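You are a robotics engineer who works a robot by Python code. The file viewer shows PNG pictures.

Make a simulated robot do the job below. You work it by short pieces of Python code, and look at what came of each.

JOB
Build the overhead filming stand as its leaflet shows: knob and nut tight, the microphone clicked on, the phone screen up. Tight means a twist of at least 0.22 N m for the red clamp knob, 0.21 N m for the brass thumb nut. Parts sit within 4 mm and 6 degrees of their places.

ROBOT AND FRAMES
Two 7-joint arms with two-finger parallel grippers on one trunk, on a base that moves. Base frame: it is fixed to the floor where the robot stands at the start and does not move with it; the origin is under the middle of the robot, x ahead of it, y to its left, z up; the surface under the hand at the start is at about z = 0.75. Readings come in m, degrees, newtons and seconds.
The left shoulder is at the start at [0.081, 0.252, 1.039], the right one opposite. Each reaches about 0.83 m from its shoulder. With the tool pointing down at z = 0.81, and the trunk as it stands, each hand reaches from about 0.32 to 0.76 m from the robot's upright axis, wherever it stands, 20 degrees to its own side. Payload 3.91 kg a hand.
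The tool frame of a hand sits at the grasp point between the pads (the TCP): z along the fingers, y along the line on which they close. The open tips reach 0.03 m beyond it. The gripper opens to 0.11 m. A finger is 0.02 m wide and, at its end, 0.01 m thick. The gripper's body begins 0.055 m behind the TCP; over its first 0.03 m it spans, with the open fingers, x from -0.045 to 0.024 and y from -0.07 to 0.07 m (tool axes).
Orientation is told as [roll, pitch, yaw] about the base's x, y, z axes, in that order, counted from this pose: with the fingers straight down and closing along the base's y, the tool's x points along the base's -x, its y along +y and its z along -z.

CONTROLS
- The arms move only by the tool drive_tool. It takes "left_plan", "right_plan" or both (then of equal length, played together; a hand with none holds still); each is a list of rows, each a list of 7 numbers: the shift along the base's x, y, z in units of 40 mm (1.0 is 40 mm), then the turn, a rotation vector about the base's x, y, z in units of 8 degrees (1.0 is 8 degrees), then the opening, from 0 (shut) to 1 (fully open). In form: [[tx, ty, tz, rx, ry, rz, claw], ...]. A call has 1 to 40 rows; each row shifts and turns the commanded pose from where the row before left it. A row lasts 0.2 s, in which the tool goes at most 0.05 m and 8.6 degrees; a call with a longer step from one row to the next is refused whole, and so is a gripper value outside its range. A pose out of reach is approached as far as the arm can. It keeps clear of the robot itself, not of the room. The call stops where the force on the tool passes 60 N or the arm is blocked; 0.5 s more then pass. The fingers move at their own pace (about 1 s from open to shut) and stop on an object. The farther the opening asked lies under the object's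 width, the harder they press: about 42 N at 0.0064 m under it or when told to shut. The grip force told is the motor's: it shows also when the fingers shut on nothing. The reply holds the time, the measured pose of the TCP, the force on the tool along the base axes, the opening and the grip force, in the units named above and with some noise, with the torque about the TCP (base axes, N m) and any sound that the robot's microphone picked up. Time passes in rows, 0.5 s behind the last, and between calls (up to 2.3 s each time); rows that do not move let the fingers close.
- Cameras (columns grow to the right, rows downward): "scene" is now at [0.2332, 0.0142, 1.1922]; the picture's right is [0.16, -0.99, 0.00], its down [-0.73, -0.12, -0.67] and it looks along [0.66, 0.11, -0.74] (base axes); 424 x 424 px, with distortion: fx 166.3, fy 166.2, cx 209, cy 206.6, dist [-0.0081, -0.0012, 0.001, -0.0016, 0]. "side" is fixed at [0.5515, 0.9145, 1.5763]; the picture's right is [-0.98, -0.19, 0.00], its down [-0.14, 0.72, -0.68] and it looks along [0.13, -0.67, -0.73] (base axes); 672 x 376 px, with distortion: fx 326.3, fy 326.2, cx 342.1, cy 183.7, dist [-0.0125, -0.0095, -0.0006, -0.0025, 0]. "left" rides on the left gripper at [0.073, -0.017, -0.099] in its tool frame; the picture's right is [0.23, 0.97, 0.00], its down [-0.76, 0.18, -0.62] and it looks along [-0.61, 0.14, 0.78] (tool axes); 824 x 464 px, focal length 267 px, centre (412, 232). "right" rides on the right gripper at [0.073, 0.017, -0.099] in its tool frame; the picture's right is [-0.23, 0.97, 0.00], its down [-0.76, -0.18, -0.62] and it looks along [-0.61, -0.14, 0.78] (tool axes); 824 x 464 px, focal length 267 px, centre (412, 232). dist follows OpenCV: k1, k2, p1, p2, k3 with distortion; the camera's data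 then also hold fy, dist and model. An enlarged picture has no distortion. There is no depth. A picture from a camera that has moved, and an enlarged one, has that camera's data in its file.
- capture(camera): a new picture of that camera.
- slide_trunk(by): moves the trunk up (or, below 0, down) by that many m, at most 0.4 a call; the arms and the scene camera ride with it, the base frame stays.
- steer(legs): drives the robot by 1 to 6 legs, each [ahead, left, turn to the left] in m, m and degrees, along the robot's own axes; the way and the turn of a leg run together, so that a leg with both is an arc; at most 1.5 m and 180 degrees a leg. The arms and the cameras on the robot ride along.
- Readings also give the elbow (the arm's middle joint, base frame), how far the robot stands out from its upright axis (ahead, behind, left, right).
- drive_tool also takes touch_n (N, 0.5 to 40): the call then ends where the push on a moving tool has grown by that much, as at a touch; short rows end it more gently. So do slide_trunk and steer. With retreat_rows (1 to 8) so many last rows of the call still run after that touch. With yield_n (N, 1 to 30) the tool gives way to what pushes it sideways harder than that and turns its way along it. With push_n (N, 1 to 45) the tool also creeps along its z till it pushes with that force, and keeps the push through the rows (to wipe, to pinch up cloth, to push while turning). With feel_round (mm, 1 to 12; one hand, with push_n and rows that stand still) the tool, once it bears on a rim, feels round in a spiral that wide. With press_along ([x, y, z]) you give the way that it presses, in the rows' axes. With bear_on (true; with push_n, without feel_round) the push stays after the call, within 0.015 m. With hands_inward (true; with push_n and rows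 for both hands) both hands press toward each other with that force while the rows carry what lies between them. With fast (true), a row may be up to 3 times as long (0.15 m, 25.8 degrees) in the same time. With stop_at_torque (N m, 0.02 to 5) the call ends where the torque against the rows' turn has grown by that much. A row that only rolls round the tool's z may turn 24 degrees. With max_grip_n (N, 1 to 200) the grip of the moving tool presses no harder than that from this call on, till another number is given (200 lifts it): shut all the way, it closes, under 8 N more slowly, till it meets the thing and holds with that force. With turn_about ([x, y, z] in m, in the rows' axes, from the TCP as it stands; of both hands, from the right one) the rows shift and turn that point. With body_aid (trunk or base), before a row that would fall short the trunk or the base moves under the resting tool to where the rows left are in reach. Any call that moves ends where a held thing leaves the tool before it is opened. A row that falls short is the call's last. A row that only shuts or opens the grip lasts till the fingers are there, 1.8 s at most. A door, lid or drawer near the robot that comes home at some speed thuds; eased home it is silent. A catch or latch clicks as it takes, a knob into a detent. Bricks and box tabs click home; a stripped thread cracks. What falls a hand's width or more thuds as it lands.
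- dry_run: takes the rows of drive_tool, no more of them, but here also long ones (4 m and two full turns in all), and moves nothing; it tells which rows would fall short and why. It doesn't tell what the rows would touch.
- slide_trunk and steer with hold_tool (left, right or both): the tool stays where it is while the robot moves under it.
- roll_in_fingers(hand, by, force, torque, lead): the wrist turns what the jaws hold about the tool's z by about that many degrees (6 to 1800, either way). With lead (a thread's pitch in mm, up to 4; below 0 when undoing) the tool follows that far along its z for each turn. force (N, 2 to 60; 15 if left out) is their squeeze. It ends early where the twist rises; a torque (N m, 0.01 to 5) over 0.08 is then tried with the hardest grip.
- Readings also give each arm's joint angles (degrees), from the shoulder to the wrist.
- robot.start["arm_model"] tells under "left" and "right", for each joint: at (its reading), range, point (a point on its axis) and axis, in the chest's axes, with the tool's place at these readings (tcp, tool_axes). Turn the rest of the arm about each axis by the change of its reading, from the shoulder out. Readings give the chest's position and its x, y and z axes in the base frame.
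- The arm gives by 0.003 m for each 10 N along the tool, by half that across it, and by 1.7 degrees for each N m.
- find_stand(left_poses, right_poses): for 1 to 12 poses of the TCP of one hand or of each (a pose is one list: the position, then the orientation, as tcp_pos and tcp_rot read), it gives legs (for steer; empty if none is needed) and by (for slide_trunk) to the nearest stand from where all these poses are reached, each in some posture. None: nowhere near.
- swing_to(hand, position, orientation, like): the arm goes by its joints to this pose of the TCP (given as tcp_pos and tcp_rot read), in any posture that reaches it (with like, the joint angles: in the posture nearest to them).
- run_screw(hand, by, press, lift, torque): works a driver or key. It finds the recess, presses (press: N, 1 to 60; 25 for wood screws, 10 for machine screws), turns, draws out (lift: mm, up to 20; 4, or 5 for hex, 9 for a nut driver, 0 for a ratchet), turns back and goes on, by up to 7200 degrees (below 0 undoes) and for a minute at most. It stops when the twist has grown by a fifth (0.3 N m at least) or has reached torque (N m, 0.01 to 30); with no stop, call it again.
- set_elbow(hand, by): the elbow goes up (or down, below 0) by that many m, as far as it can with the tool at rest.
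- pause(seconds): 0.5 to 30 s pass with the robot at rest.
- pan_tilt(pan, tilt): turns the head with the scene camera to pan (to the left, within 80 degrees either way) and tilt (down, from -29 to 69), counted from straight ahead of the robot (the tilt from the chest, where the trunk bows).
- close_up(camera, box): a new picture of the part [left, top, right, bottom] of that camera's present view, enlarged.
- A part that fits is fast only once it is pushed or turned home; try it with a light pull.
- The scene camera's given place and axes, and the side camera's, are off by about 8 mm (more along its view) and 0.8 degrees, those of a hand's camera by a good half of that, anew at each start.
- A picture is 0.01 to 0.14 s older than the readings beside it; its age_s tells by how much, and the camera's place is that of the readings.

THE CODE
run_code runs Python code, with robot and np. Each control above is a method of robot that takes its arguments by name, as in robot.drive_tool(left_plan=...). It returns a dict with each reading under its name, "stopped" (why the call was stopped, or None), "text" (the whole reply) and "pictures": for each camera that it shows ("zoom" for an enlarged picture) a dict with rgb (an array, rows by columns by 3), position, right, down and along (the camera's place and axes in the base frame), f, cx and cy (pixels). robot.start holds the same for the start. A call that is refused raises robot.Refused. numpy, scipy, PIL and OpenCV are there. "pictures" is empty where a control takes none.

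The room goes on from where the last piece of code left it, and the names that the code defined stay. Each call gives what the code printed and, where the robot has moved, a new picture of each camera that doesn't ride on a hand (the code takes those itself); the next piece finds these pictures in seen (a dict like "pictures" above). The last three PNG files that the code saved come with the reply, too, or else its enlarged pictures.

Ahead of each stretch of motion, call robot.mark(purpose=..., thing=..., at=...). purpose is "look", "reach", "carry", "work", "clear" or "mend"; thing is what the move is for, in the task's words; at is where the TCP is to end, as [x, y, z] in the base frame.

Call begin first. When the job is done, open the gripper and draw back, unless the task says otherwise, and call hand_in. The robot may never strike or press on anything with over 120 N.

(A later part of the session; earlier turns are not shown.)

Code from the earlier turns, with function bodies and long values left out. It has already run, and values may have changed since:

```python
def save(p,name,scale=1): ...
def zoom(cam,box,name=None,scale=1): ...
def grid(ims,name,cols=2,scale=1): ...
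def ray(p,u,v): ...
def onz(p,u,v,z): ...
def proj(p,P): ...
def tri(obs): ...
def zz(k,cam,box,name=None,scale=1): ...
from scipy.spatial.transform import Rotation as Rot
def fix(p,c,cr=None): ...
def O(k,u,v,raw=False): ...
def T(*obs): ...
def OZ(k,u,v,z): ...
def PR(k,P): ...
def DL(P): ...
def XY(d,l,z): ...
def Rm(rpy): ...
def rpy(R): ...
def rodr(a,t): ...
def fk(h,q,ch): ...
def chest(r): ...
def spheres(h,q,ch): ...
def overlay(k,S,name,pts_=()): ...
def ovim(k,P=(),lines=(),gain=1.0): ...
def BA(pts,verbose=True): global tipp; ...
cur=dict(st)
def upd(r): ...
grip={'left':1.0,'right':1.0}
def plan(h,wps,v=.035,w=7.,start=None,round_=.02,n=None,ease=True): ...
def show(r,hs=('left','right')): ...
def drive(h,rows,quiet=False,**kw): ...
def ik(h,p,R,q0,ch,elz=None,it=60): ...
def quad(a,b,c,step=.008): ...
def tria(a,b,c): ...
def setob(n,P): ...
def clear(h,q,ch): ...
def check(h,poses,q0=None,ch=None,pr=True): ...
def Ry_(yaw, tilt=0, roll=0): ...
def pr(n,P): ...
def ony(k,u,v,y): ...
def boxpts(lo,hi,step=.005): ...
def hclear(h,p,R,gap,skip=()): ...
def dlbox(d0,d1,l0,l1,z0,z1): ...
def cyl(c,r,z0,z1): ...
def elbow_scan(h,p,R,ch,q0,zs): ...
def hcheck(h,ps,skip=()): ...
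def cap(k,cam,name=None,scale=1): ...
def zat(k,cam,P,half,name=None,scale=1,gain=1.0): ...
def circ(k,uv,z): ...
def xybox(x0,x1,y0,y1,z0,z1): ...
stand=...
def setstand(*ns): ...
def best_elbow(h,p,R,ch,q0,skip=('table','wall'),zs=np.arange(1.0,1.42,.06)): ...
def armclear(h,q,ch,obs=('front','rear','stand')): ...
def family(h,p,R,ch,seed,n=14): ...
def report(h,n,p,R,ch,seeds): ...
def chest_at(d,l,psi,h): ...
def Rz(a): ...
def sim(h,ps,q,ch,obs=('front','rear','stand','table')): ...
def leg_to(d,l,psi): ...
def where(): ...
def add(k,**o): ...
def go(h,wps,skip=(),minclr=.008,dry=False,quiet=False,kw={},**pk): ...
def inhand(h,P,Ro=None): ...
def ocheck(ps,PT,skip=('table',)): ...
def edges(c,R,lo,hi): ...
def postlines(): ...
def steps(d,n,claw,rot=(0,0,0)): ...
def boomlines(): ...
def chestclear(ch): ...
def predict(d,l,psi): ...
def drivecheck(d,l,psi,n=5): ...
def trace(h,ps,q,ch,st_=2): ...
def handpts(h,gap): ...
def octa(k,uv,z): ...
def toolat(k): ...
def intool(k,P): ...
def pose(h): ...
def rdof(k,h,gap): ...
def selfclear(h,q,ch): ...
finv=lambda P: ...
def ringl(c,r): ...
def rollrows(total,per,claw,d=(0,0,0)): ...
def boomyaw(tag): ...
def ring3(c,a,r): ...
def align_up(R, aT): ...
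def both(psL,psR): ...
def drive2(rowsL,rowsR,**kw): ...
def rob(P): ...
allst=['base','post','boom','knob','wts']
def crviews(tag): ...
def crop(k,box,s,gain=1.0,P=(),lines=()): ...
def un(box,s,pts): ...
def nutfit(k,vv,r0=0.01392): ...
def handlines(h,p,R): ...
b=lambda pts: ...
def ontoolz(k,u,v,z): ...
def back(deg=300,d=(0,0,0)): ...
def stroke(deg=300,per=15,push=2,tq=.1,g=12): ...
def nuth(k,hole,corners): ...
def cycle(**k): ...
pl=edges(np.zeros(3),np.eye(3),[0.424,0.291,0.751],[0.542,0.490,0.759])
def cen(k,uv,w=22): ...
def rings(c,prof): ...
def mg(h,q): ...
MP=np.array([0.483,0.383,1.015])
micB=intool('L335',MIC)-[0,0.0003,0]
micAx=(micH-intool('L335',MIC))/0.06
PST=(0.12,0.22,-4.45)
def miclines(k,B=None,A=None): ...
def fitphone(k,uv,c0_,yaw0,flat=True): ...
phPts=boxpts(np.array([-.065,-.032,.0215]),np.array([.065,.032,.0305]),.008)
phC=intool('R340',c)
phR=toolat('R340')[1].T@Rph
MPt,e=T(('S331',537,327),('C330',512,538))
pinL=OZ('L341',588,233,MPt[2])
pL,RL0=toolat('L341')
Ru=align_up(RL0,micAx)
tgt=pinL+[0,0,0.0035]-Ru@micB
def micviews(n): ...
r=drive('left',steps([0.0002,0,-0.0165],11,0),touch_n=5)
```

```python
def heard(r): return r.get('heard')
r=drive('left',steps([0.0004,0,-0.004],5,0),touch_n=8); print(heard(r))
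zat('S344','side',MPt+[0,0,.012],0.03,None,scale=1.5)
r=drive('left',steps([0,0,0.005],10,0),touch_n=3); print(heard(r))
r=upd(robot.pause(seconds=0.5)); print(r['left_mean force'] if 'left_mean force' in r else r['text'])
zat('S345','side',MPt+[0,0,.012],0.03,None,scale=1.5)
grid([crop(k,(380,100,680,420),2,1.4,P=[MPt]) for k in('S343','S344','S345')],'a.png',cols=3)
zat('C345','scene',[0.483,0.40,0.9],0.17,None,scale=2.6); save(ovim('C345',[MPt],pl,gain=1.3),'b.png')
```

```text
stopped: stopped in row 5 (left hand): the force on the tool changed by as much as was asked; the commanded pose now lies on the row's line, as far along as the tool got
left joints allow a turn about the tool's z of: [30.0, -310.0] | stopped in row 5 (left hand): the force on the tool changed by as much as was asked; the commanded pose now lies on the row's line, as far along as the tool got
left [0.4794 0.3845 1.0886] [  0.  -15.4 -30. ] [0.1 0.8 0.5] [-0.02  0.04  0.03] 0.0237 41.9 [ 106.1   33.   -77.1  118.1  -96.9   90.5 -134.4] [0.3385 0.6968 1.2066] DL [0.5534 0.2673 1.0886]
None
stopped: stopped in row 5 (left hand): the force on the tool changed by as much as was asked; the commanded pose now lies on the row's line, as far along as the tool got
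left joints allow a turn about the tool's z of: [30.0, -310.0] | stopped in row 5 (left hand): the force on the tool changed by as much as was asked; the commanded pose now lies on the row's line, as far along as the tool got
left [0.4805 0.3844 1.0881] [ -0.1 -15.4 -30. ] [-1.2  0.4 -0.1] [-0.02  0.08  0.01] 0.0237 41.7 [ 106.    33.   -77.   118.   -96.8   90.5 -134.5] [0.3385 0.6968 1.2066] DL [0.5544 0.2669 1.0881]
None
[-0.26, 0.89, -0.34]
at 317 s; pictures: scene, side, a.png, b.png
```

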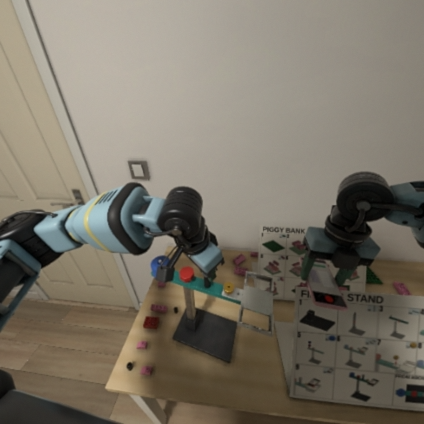

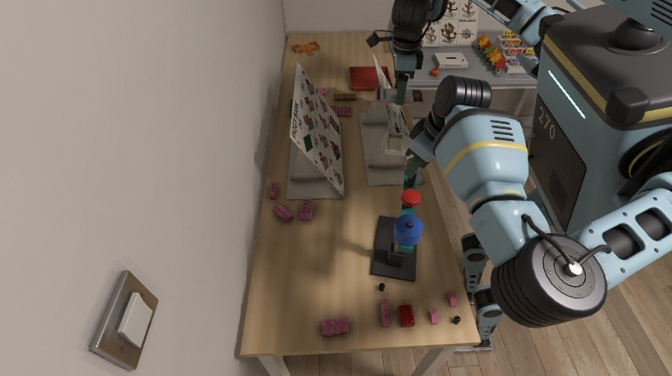

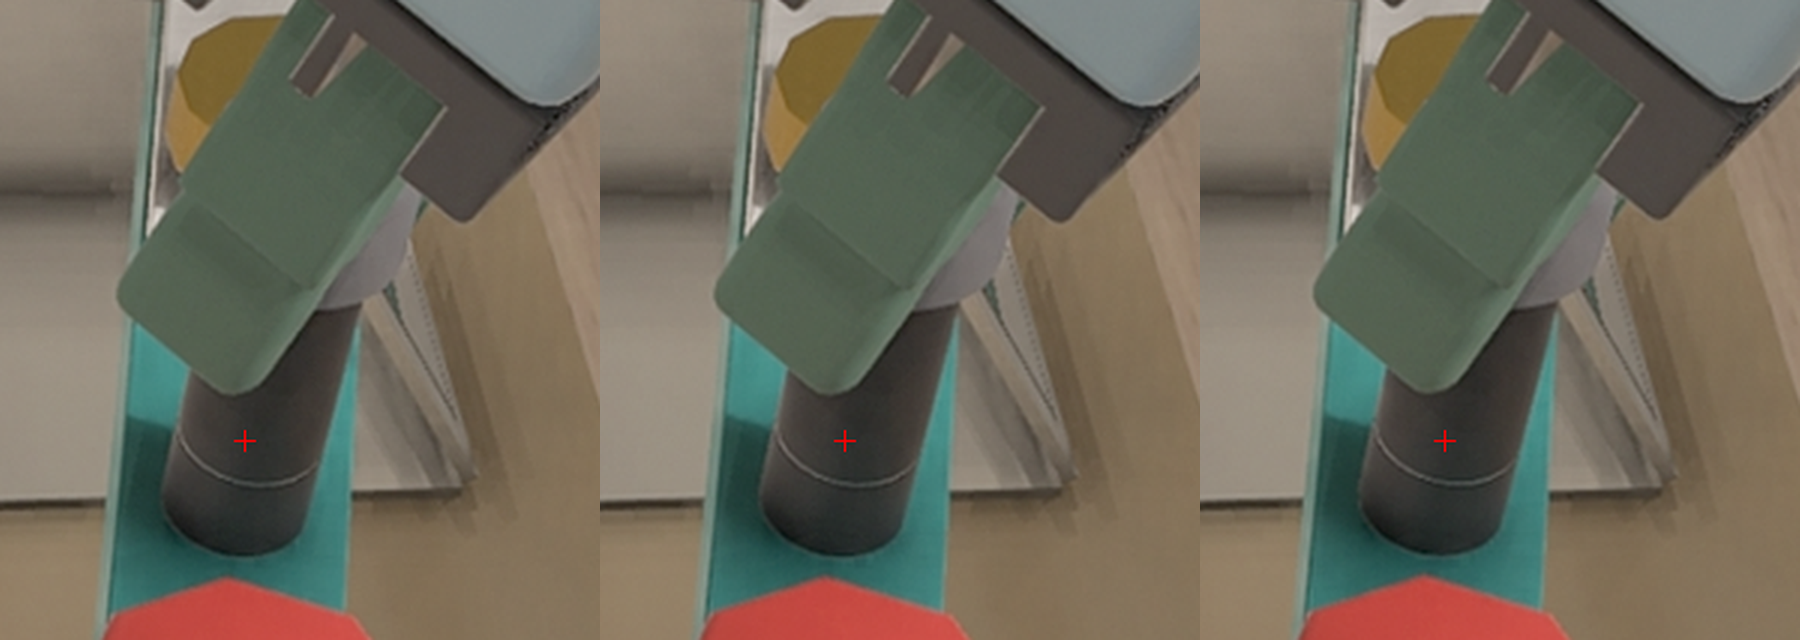

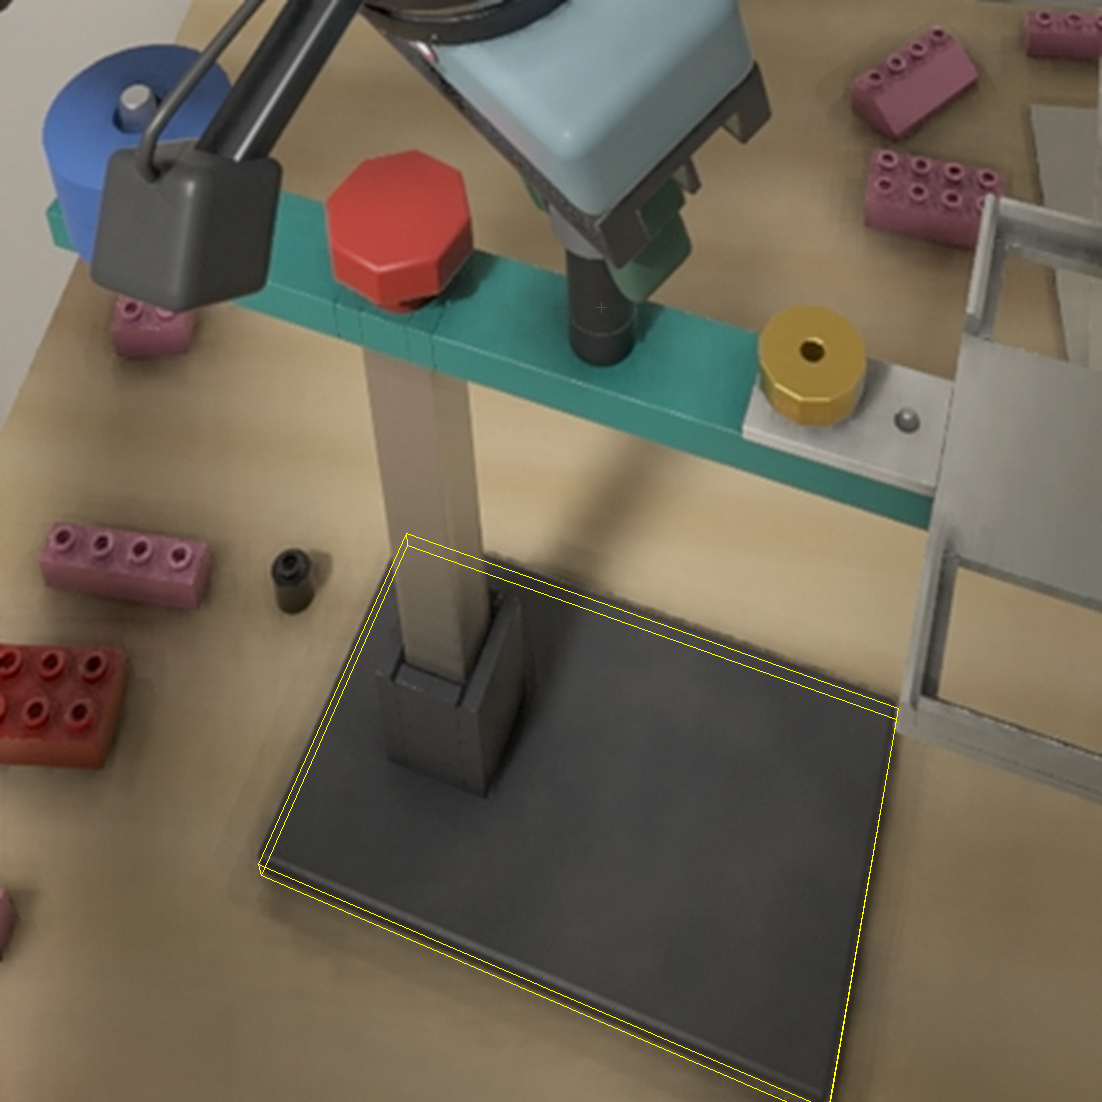

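```python
stand['micS']=np.concatenate([cyl(MP,.0095,1.015,1.065),cyl(MP,.013,1.065,1.087)]); setstand(*allst,'cradle','nut','micS')
zat('S346','side',[0.483,0.253,1.025],0.045,None,scale=1.8); save(ovim('S346',gain=1.2),'a.png')
zat('C346','scene',[0.483,0.253,1.025],0.075,None,scale=2.6); save(ovim('C346',gain=1.2),'b.png')
zat('R346','right',[0.483,0.253,1.025],0.075,None,scale=1.5); save(ovim('R346',gain=1.2),'c.png')
```

```text
at 317 s; pictures: a.png, b.png, c.png
```

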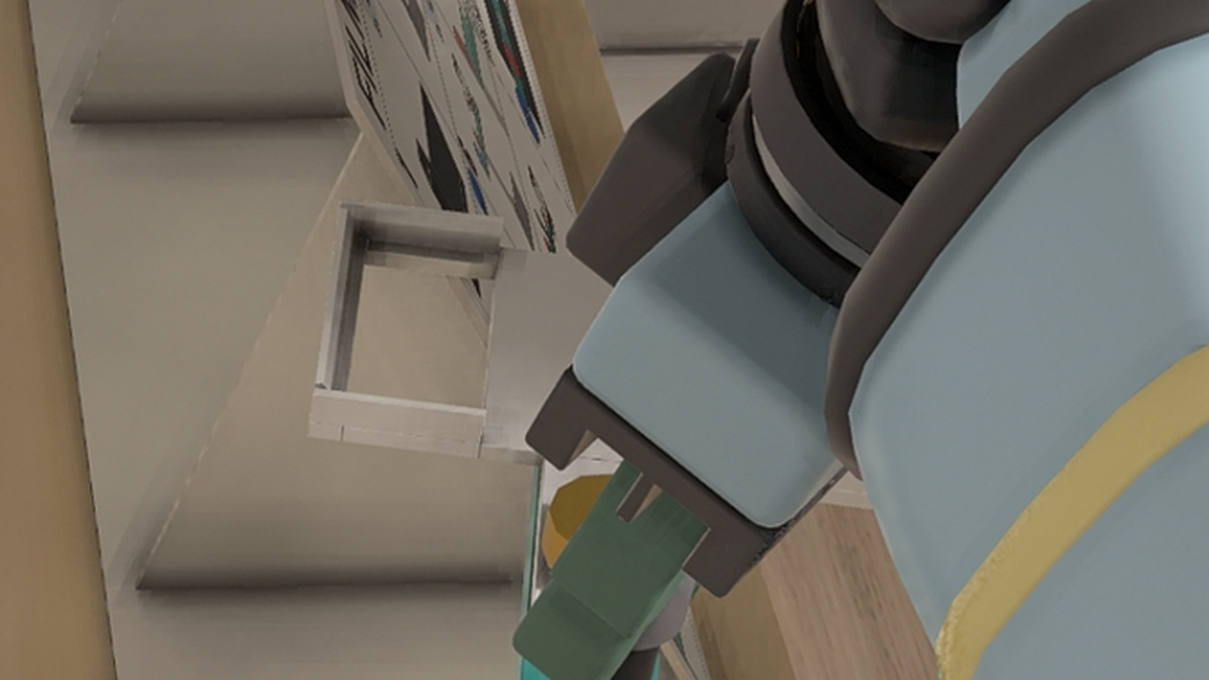

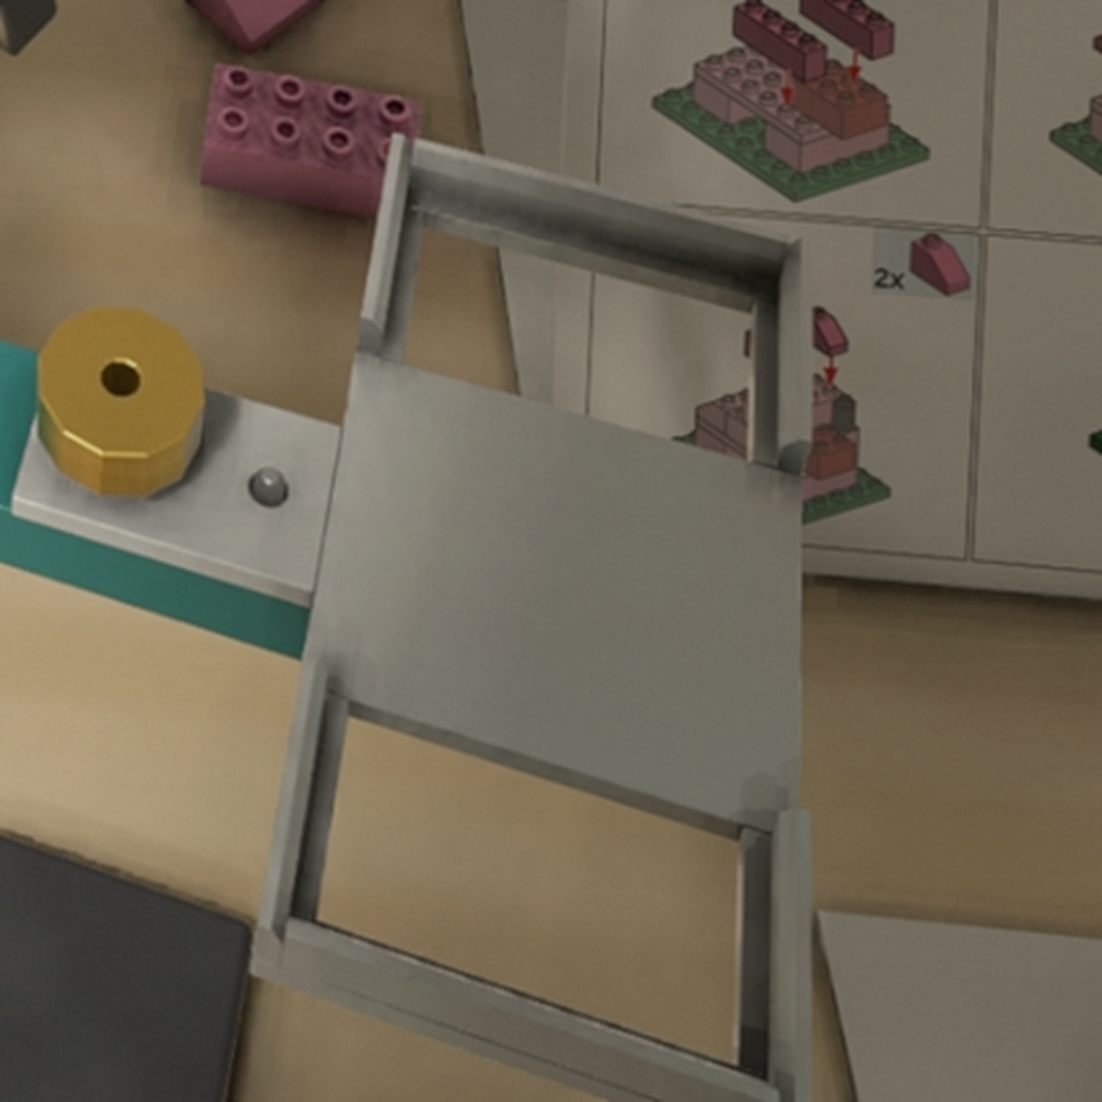

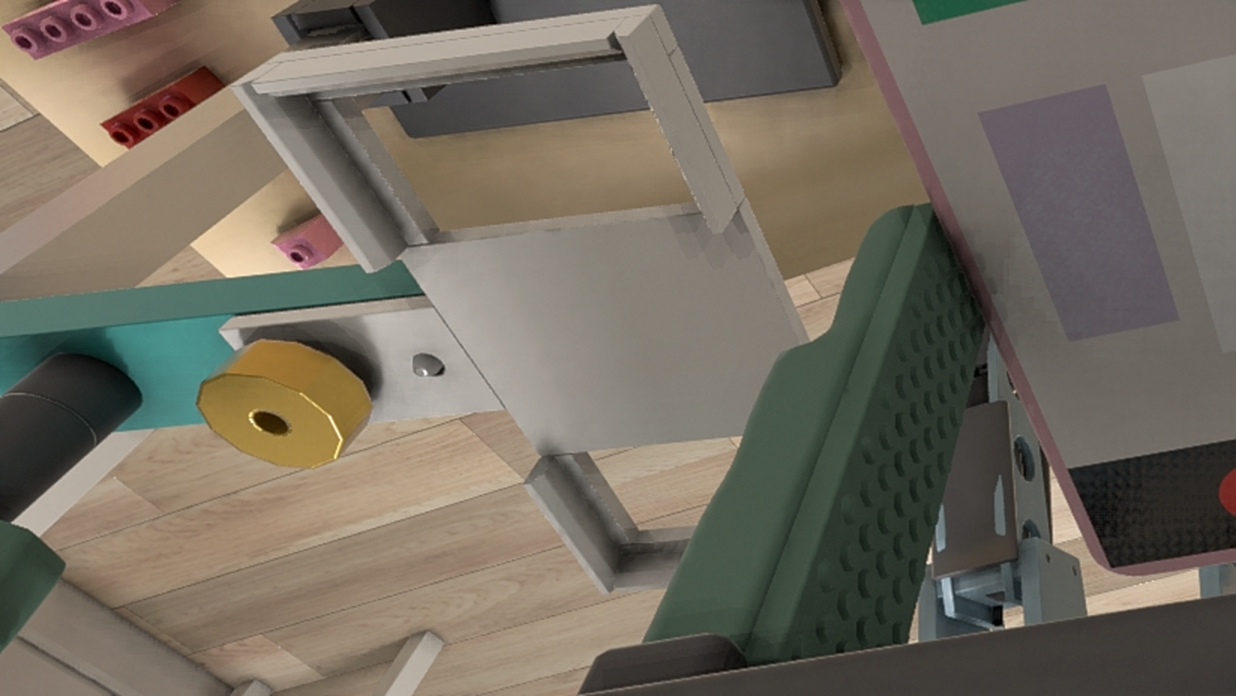

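```python
ch=chest(cur); pL,RL0=pose('left'); pR,RR0=pose('right')
g0=grip['left']; grip['left']=0.42
parkL=np.array([0.36,0.56,1.12])
wL=[(pL-RL0[:,2]*0.05,None,0.42),(np.array([0.42,0.46,1.145]),None,0.6),(parkL,Ry_(-10,12),0.8)]
Rpl=Rz(0)@phR.T; print(rpy(Rpl))
hovR=np.array([0.4825,0.253,1.050+0.009])-Rpl@phC
wR=[(pR+[-0.004,0.012,0.0],None,None),(hovR+[0.004,-0.012,0.018],Rpl,None),(hovR,Rpl,None)]
psL,rowsL=plan('left',wL,n=11,round_=.02); psR,rowsR=plan('right',wR,n=9,round_=.02)
psR=[(pR,RR0,0)]*2+psR; rowsR=[[0,0,0,0,0,0,0]]*2+rowsR
grip['left']=g0
both(psL,psR); ocheck(psR,phPts)
print([hclear('left',p,R,g*.11)['stand'] for p,R,g in psL])
```

```text
[ -0.5025  -0.357  179.9637]
L err 0.000 clr (0.392, 'table', 'el', 0) margin [59 56 71  5 69 18 36] step 5 end [ 108   70  -68  139  -82   97 -129]
R err 0.000 clr (9,) margin [36 44 39 35 93 31 83] step 4 end [ 131   21 -106  107  -70   77   89]
arms apart 0.14 self (0.095, 'up') (0.06, 'up')
hand {'stand': (0.008, 0)}
hand {'stand': (0.026, 10)}
held {'stand': (0.016, 10)} zmin [1.079, 1.079, 1.079, 1.078, 1.076, 1.074, 1.072, 1.069, 1.063, 1.055, 1.05]
[0.008, 0.009, 0.023, 0.034, 0.052, 0.064, 0.063, 0.067, 0.081, 0.097, 0.099]
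at 317 s; pictures: none, as the robot has not moved
```

```python
parkL=np.array([0.385,0.575,1.12])
robot.mark(purpose='clear',thing='microphone',at=[float(x) for x in parkL])
r=drive('left',[[0,0,0,0,0,0,0.42]],max_grip_n=200); print(heard(r))
wL=[(pL-RL0[:,2]*0.05,None,0.42),(np.array([0.43,0.47,1.145]),None,0.6),(parkL,Ry_(-10,14),0.8)]
psL,rowsL=plan('left',wL,n=11,round_=.02,start=(pL,RL0))
robot.mark(purpose='carry',thing='phone',at=[float(hovR[0]),float(hovR[1]),1.052])
r=drive2(rowsL,rowsR); print(heard(r))
def phlines(k):
    p,R=toolat(k); return edges(p+R@phC,R@phR,[-.065,-.032,-.009],[.065,.032,0])
def phviews(n,gain=1.3):
    zat('R%d'%n,'right',[0.495,0.253,1.035],0.095,None,scale=1.6); save(ovim('R%d'%n,gain=gain),'a.png')
    zat('C%d'%n,'scene',[0.478,0.253,1.035],0.085,None,scale=2.6); save(ovim('C%d'%n,gain=gain),'b.png')
    zat('S%d'%n,'side',[0.483,0.253,1.035],0.045,None,scale=1.9); save(ovim('S%d'%n,gain=gain),'c.png')
phviews(347)
```

```text
stopped: None
left joints allow a turn about the tool's z of: [30.0, -310.0]
left [0.4795 0.3838 1.0886] [  0.  -15.6 -29.9] [-0.2  0.   0.4] [ 0.03  0.01 -0.02] 0.046 0.1 [ 106.    32.9  -77.1  118.   -96.9   90.5 -134.4] [0.3376 0.6962 1.2084] DL [0.5533 0.2666 1.0886]
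None
stopped: None
left joints allow a turn about the tool's z of: [30.0, -300.0] | right joints allow a turn about the tool's z of: [110.0, -260.0]
left [0.3839 0.5767 1.1193] [  0.5 -14.  -10.2] [-0.9  0.   0.1] [-0.03 -0.03 -0.01] 0.0886 0.0 [ 105.9   70.6  -67.6  135.5  -86.2   95.6 -133.9] [0.1567 0.8171 1.2194] DL [0.5034 0.476  1.1193]
right [0.4815 0.2519 1.0812] [  -0.3   -0.4 -179.8] [-0.2 -0.3 -1. ] [-0.04 -0.04  0.02] 0.0634 24.2 [ 130.7   21.5 -106.   107.4  -70.9   77.    89.2] [ 0.4541 -0.0491  1.3324] DL [0.5257 0.1376 1.0812]
None
at 320 s; pictures: scene, side, a.png, b.png, c.png
```

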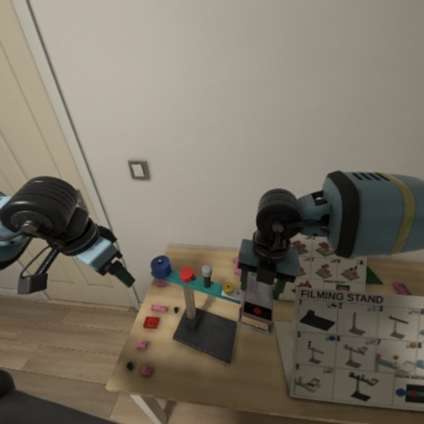

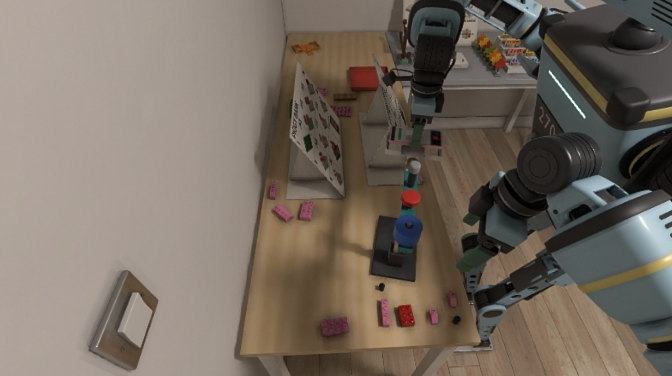

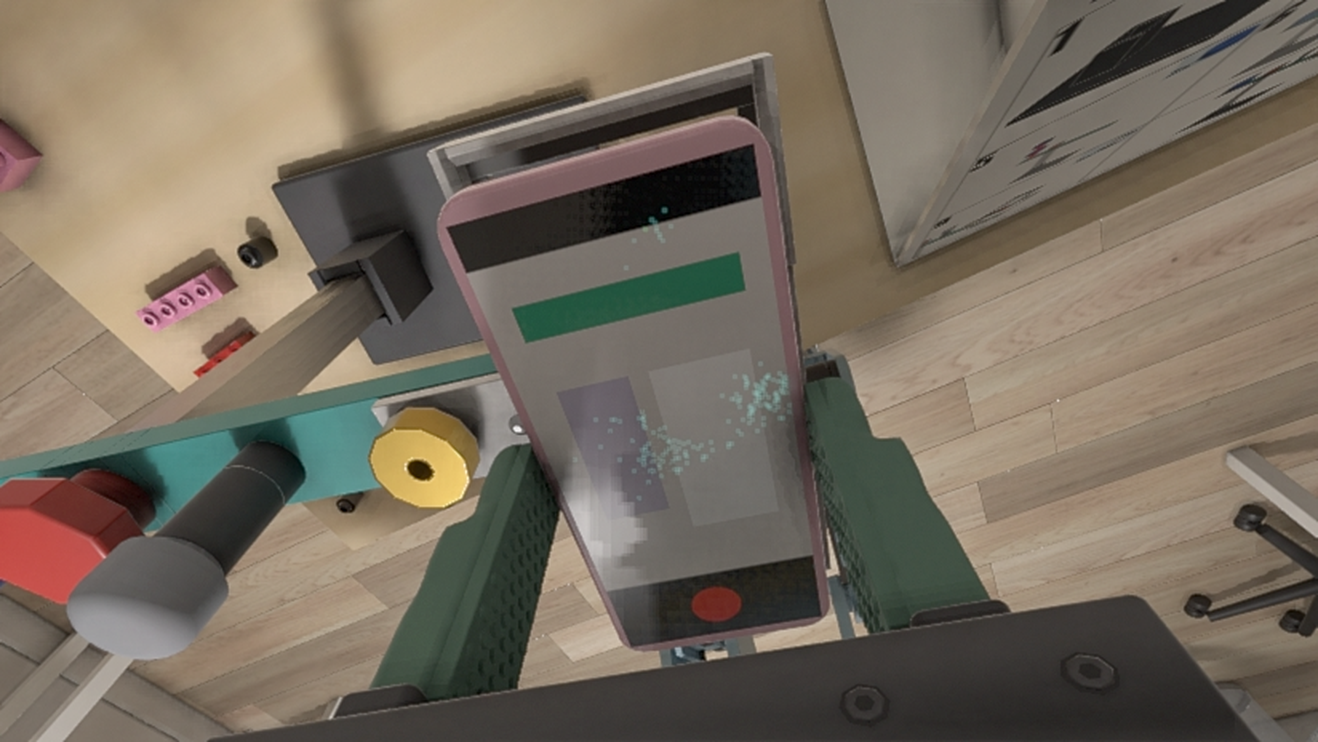

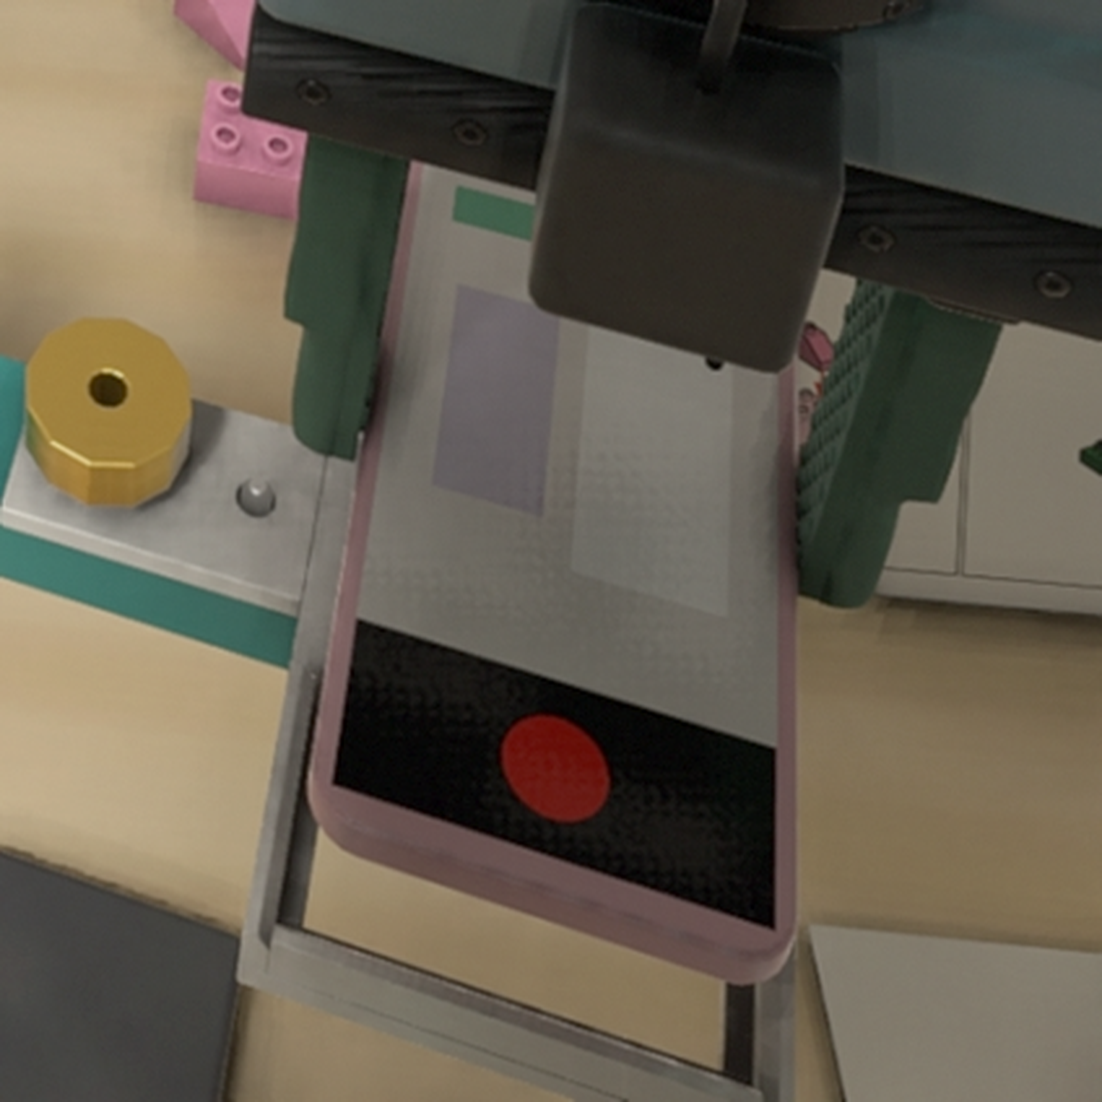

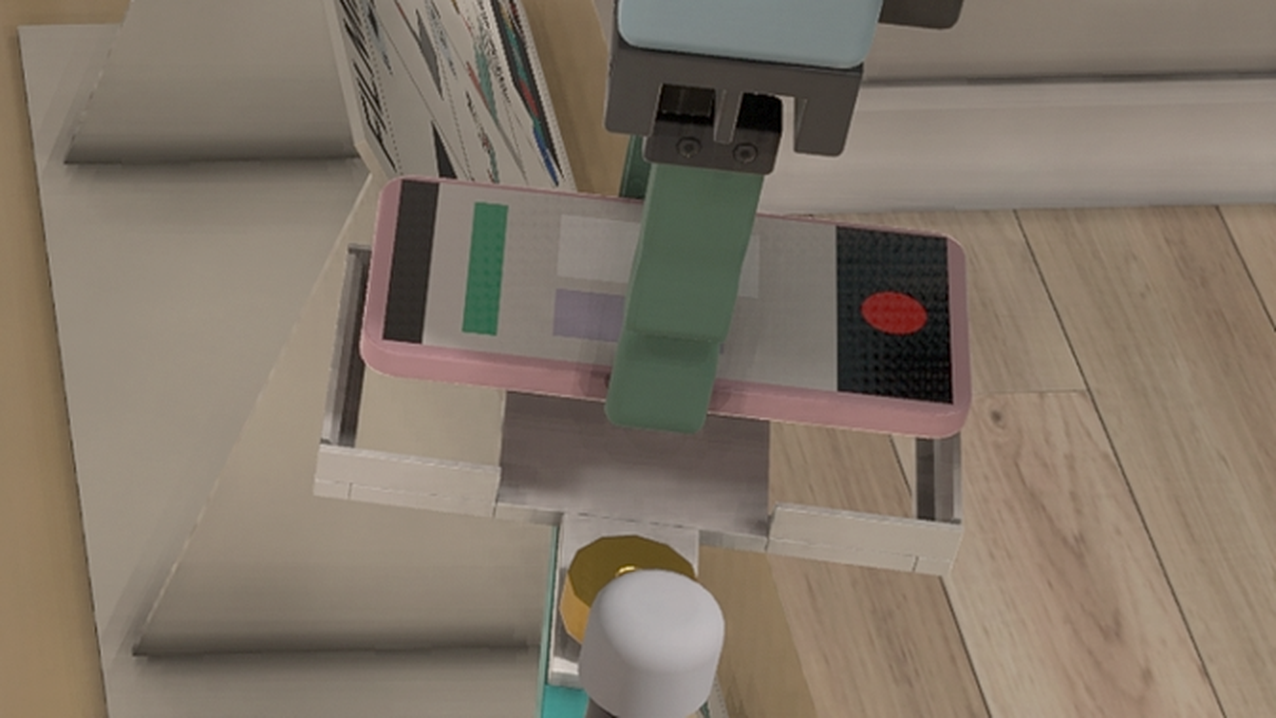

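```python
ph=dict(fl=[('R347',448,226),('S347',383,341)],fr=[('R347',754,144),('S347',402,180)],nl=[('R347',632,643),('S347',953,404),('C347',333,784)],nr=[('R347',819,617),('S347',947,237),('C347',774,929)])
PP={}
for n,o in ph.items(): PP[n],e=T(*o); print(n,PP[n],np.round(e,4))
pc=np.mean(list(PP.values()),0); ax=(PP['fl']+PP['fr']-PP['nl']-PP['nr'])/2; print('phone',pc,np.degrees(np.arctan2(ax[1],ax[0])),np.degrees(ax[2]/.121))
cr=dict(fl=[('R347',429,151),('S347',319,444)],fr=[('R347',773,54),('S347',349,245)],nl=[('S347',962,521),('C347',243,940)])
CC={}
for n,o in cr.items(): CC[n],e=T(*o); print(n,CC[n],np.round(e,4))
print('nut',T(('R347',420,469),('C347',108,387),('S347',628,572)))
cc=(CC['fr']+CC['nl'])/2; ax=CC['fl']-CC['nl']; print('cradle',cc,np.degrees(np.arctan2(ax[1],ax[0])),np.linalg.norm(ax),np.linalg.norm(CC['fl']-CC['fr']))
for k in('R347','S347'):
    print(k,fitphone(k,{n:[o[1:] for o in ph[n] if o[0]==k][0] for n in ph},pc,0,False)[::2])
cy=np.degrees(np.arctan2(ax[1],ax[0]))
CL=edges(cc,Rz(cy),[-.0705,-.0372,-.019],[.0705,.0372,0])
save(ovim('R347',lines=CL,gain=1.3),'a.png');save(ovim('C347',lines=CL,gain=1.3),'b.png');save(ovim('S347',lines=CL,gain=1.3),'c.png')
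```

```text
fl [0.5418 0.2816 1.0566] [0.0007 0.0007]
fr [0.542  0.2232 1.056 ] [0.0005 0.0005]
nl [0.4198 0.2807 1.0575] [0.0004 0.0004 0.0001]
nr [0.4198 0.2235 1.0583] [0.0002 0.0001 0.0002]
phone [0.4809 0.2523 1.0571] 0.14623319562028936 -0.7428056473789918
fl [0.5524 0.2887 1.0313] [0.0007 0.0007]
fr [0.5522 0.2153 1.0297] [0.0007 0.0007]
nl [0.4109 0.2885 1.0312] [0.0013 0.0013]
nut (array([0.4831, 0.3253, 1.0377]), [0.0004, 0.0009, 0.0008])
cradle [0.4815 0.2519 1.0304] 0.09525373907197872 0.14155337449870736 0.073386173673918
R347 (array([0.4825, 0.2521, 1.0595]), array([ 0.1124, -1.3931,  0.1071]))
S347 (array([0.4808, 0.2555, 1.0598]), array([ 0.3375, -0.1437,  0.6088]))
at 320 s; pictures: a.png, b.png, c.png
```

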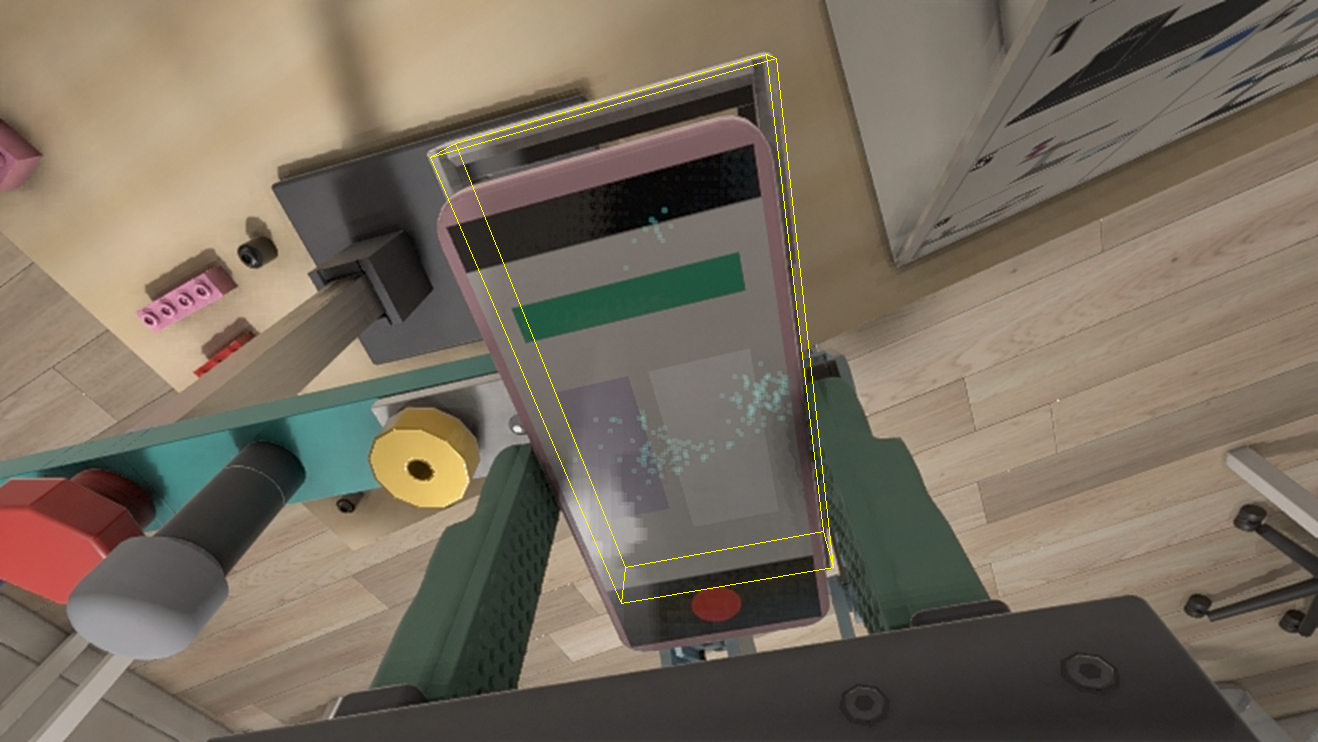

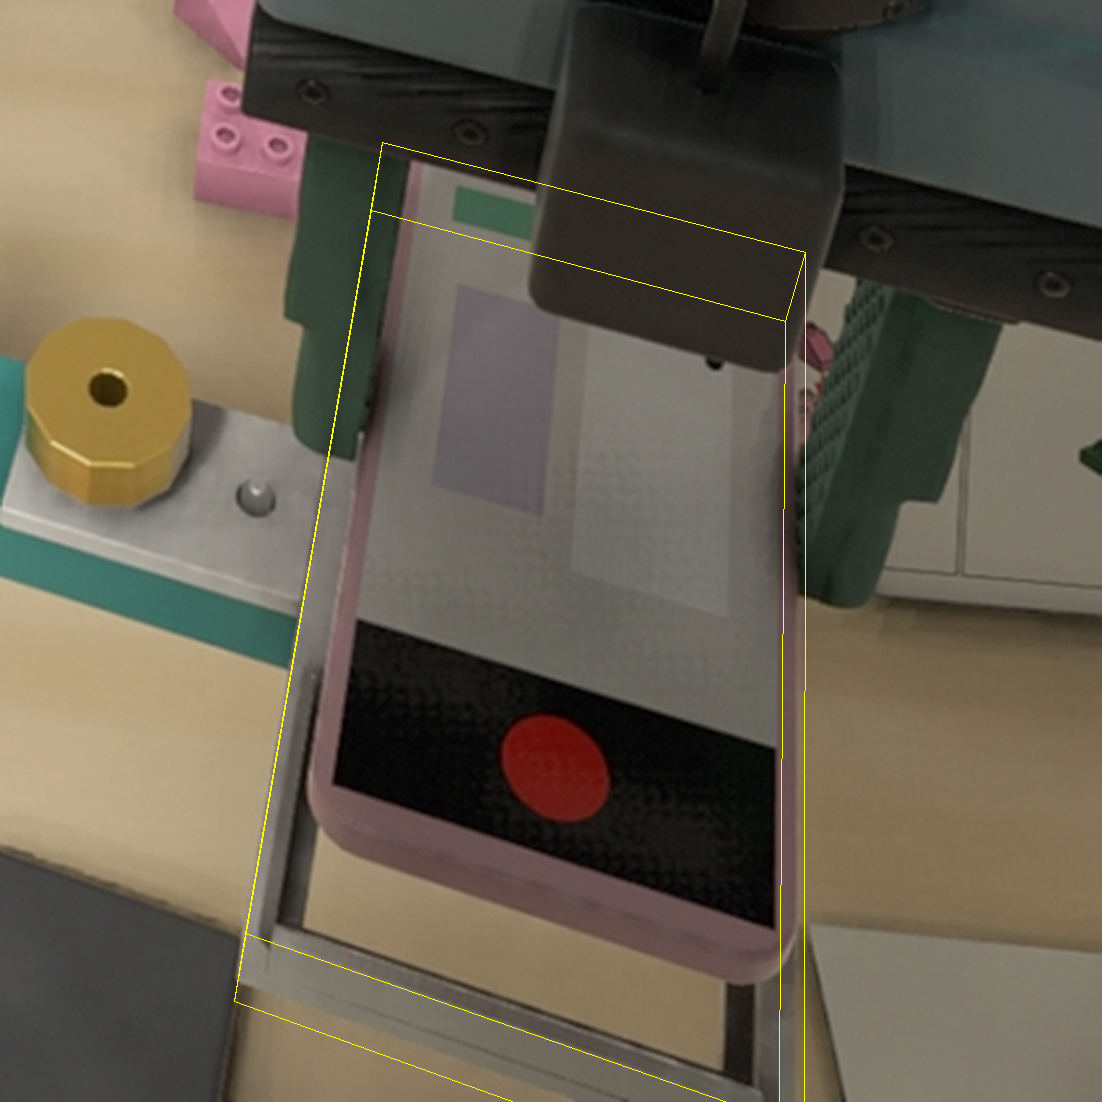

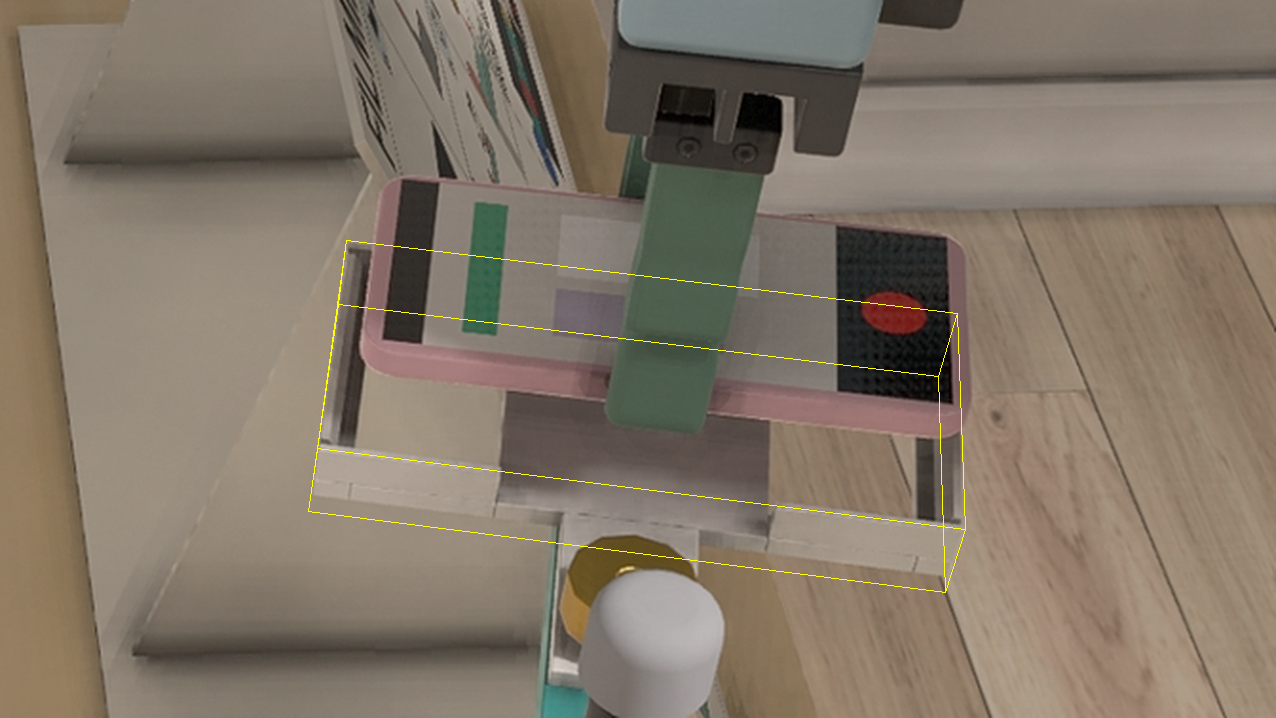

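```python
pR,RR0=pose('right'); Rcor=Rot.from_euler('y',-0.6,degrees=True).as_matrix()
phw=pR+RR0@phC; Rn_=Rcor@RR0; tgt=phw+[0.0006,-0.0004,-0.0155]-Rn_@phC
r=go('right',[(tgt,Rn_,None)],v=.007,minclr=.004)
phviews(348)
```

```text
4 rows err 0.000 clr (9,) margin [39 44 40 36 91 38 82] step 1 end [ 130   21 -107  108  -73   76   90]
hand {'stand': (0.015, 3)}
stopped: None
right joints allow a turn about the tool's z of: [110.0, -260.0]
right [0.4838 0.2517 1.0652] [  -0.4    0.1 -179.8] [ 0.8 -0.6 -1.9] [0.01 0.02 0.02] 0.0634 24.3 [ 129.5   21.3 -107.1  108.2  -73.1   75.4   90.1] [ 0.457  -0.0523  1.3218] DL [0.5279 0.1369 1.0652]
at 322 s; pictures: scene, side, a.png, b.png, c.png
```

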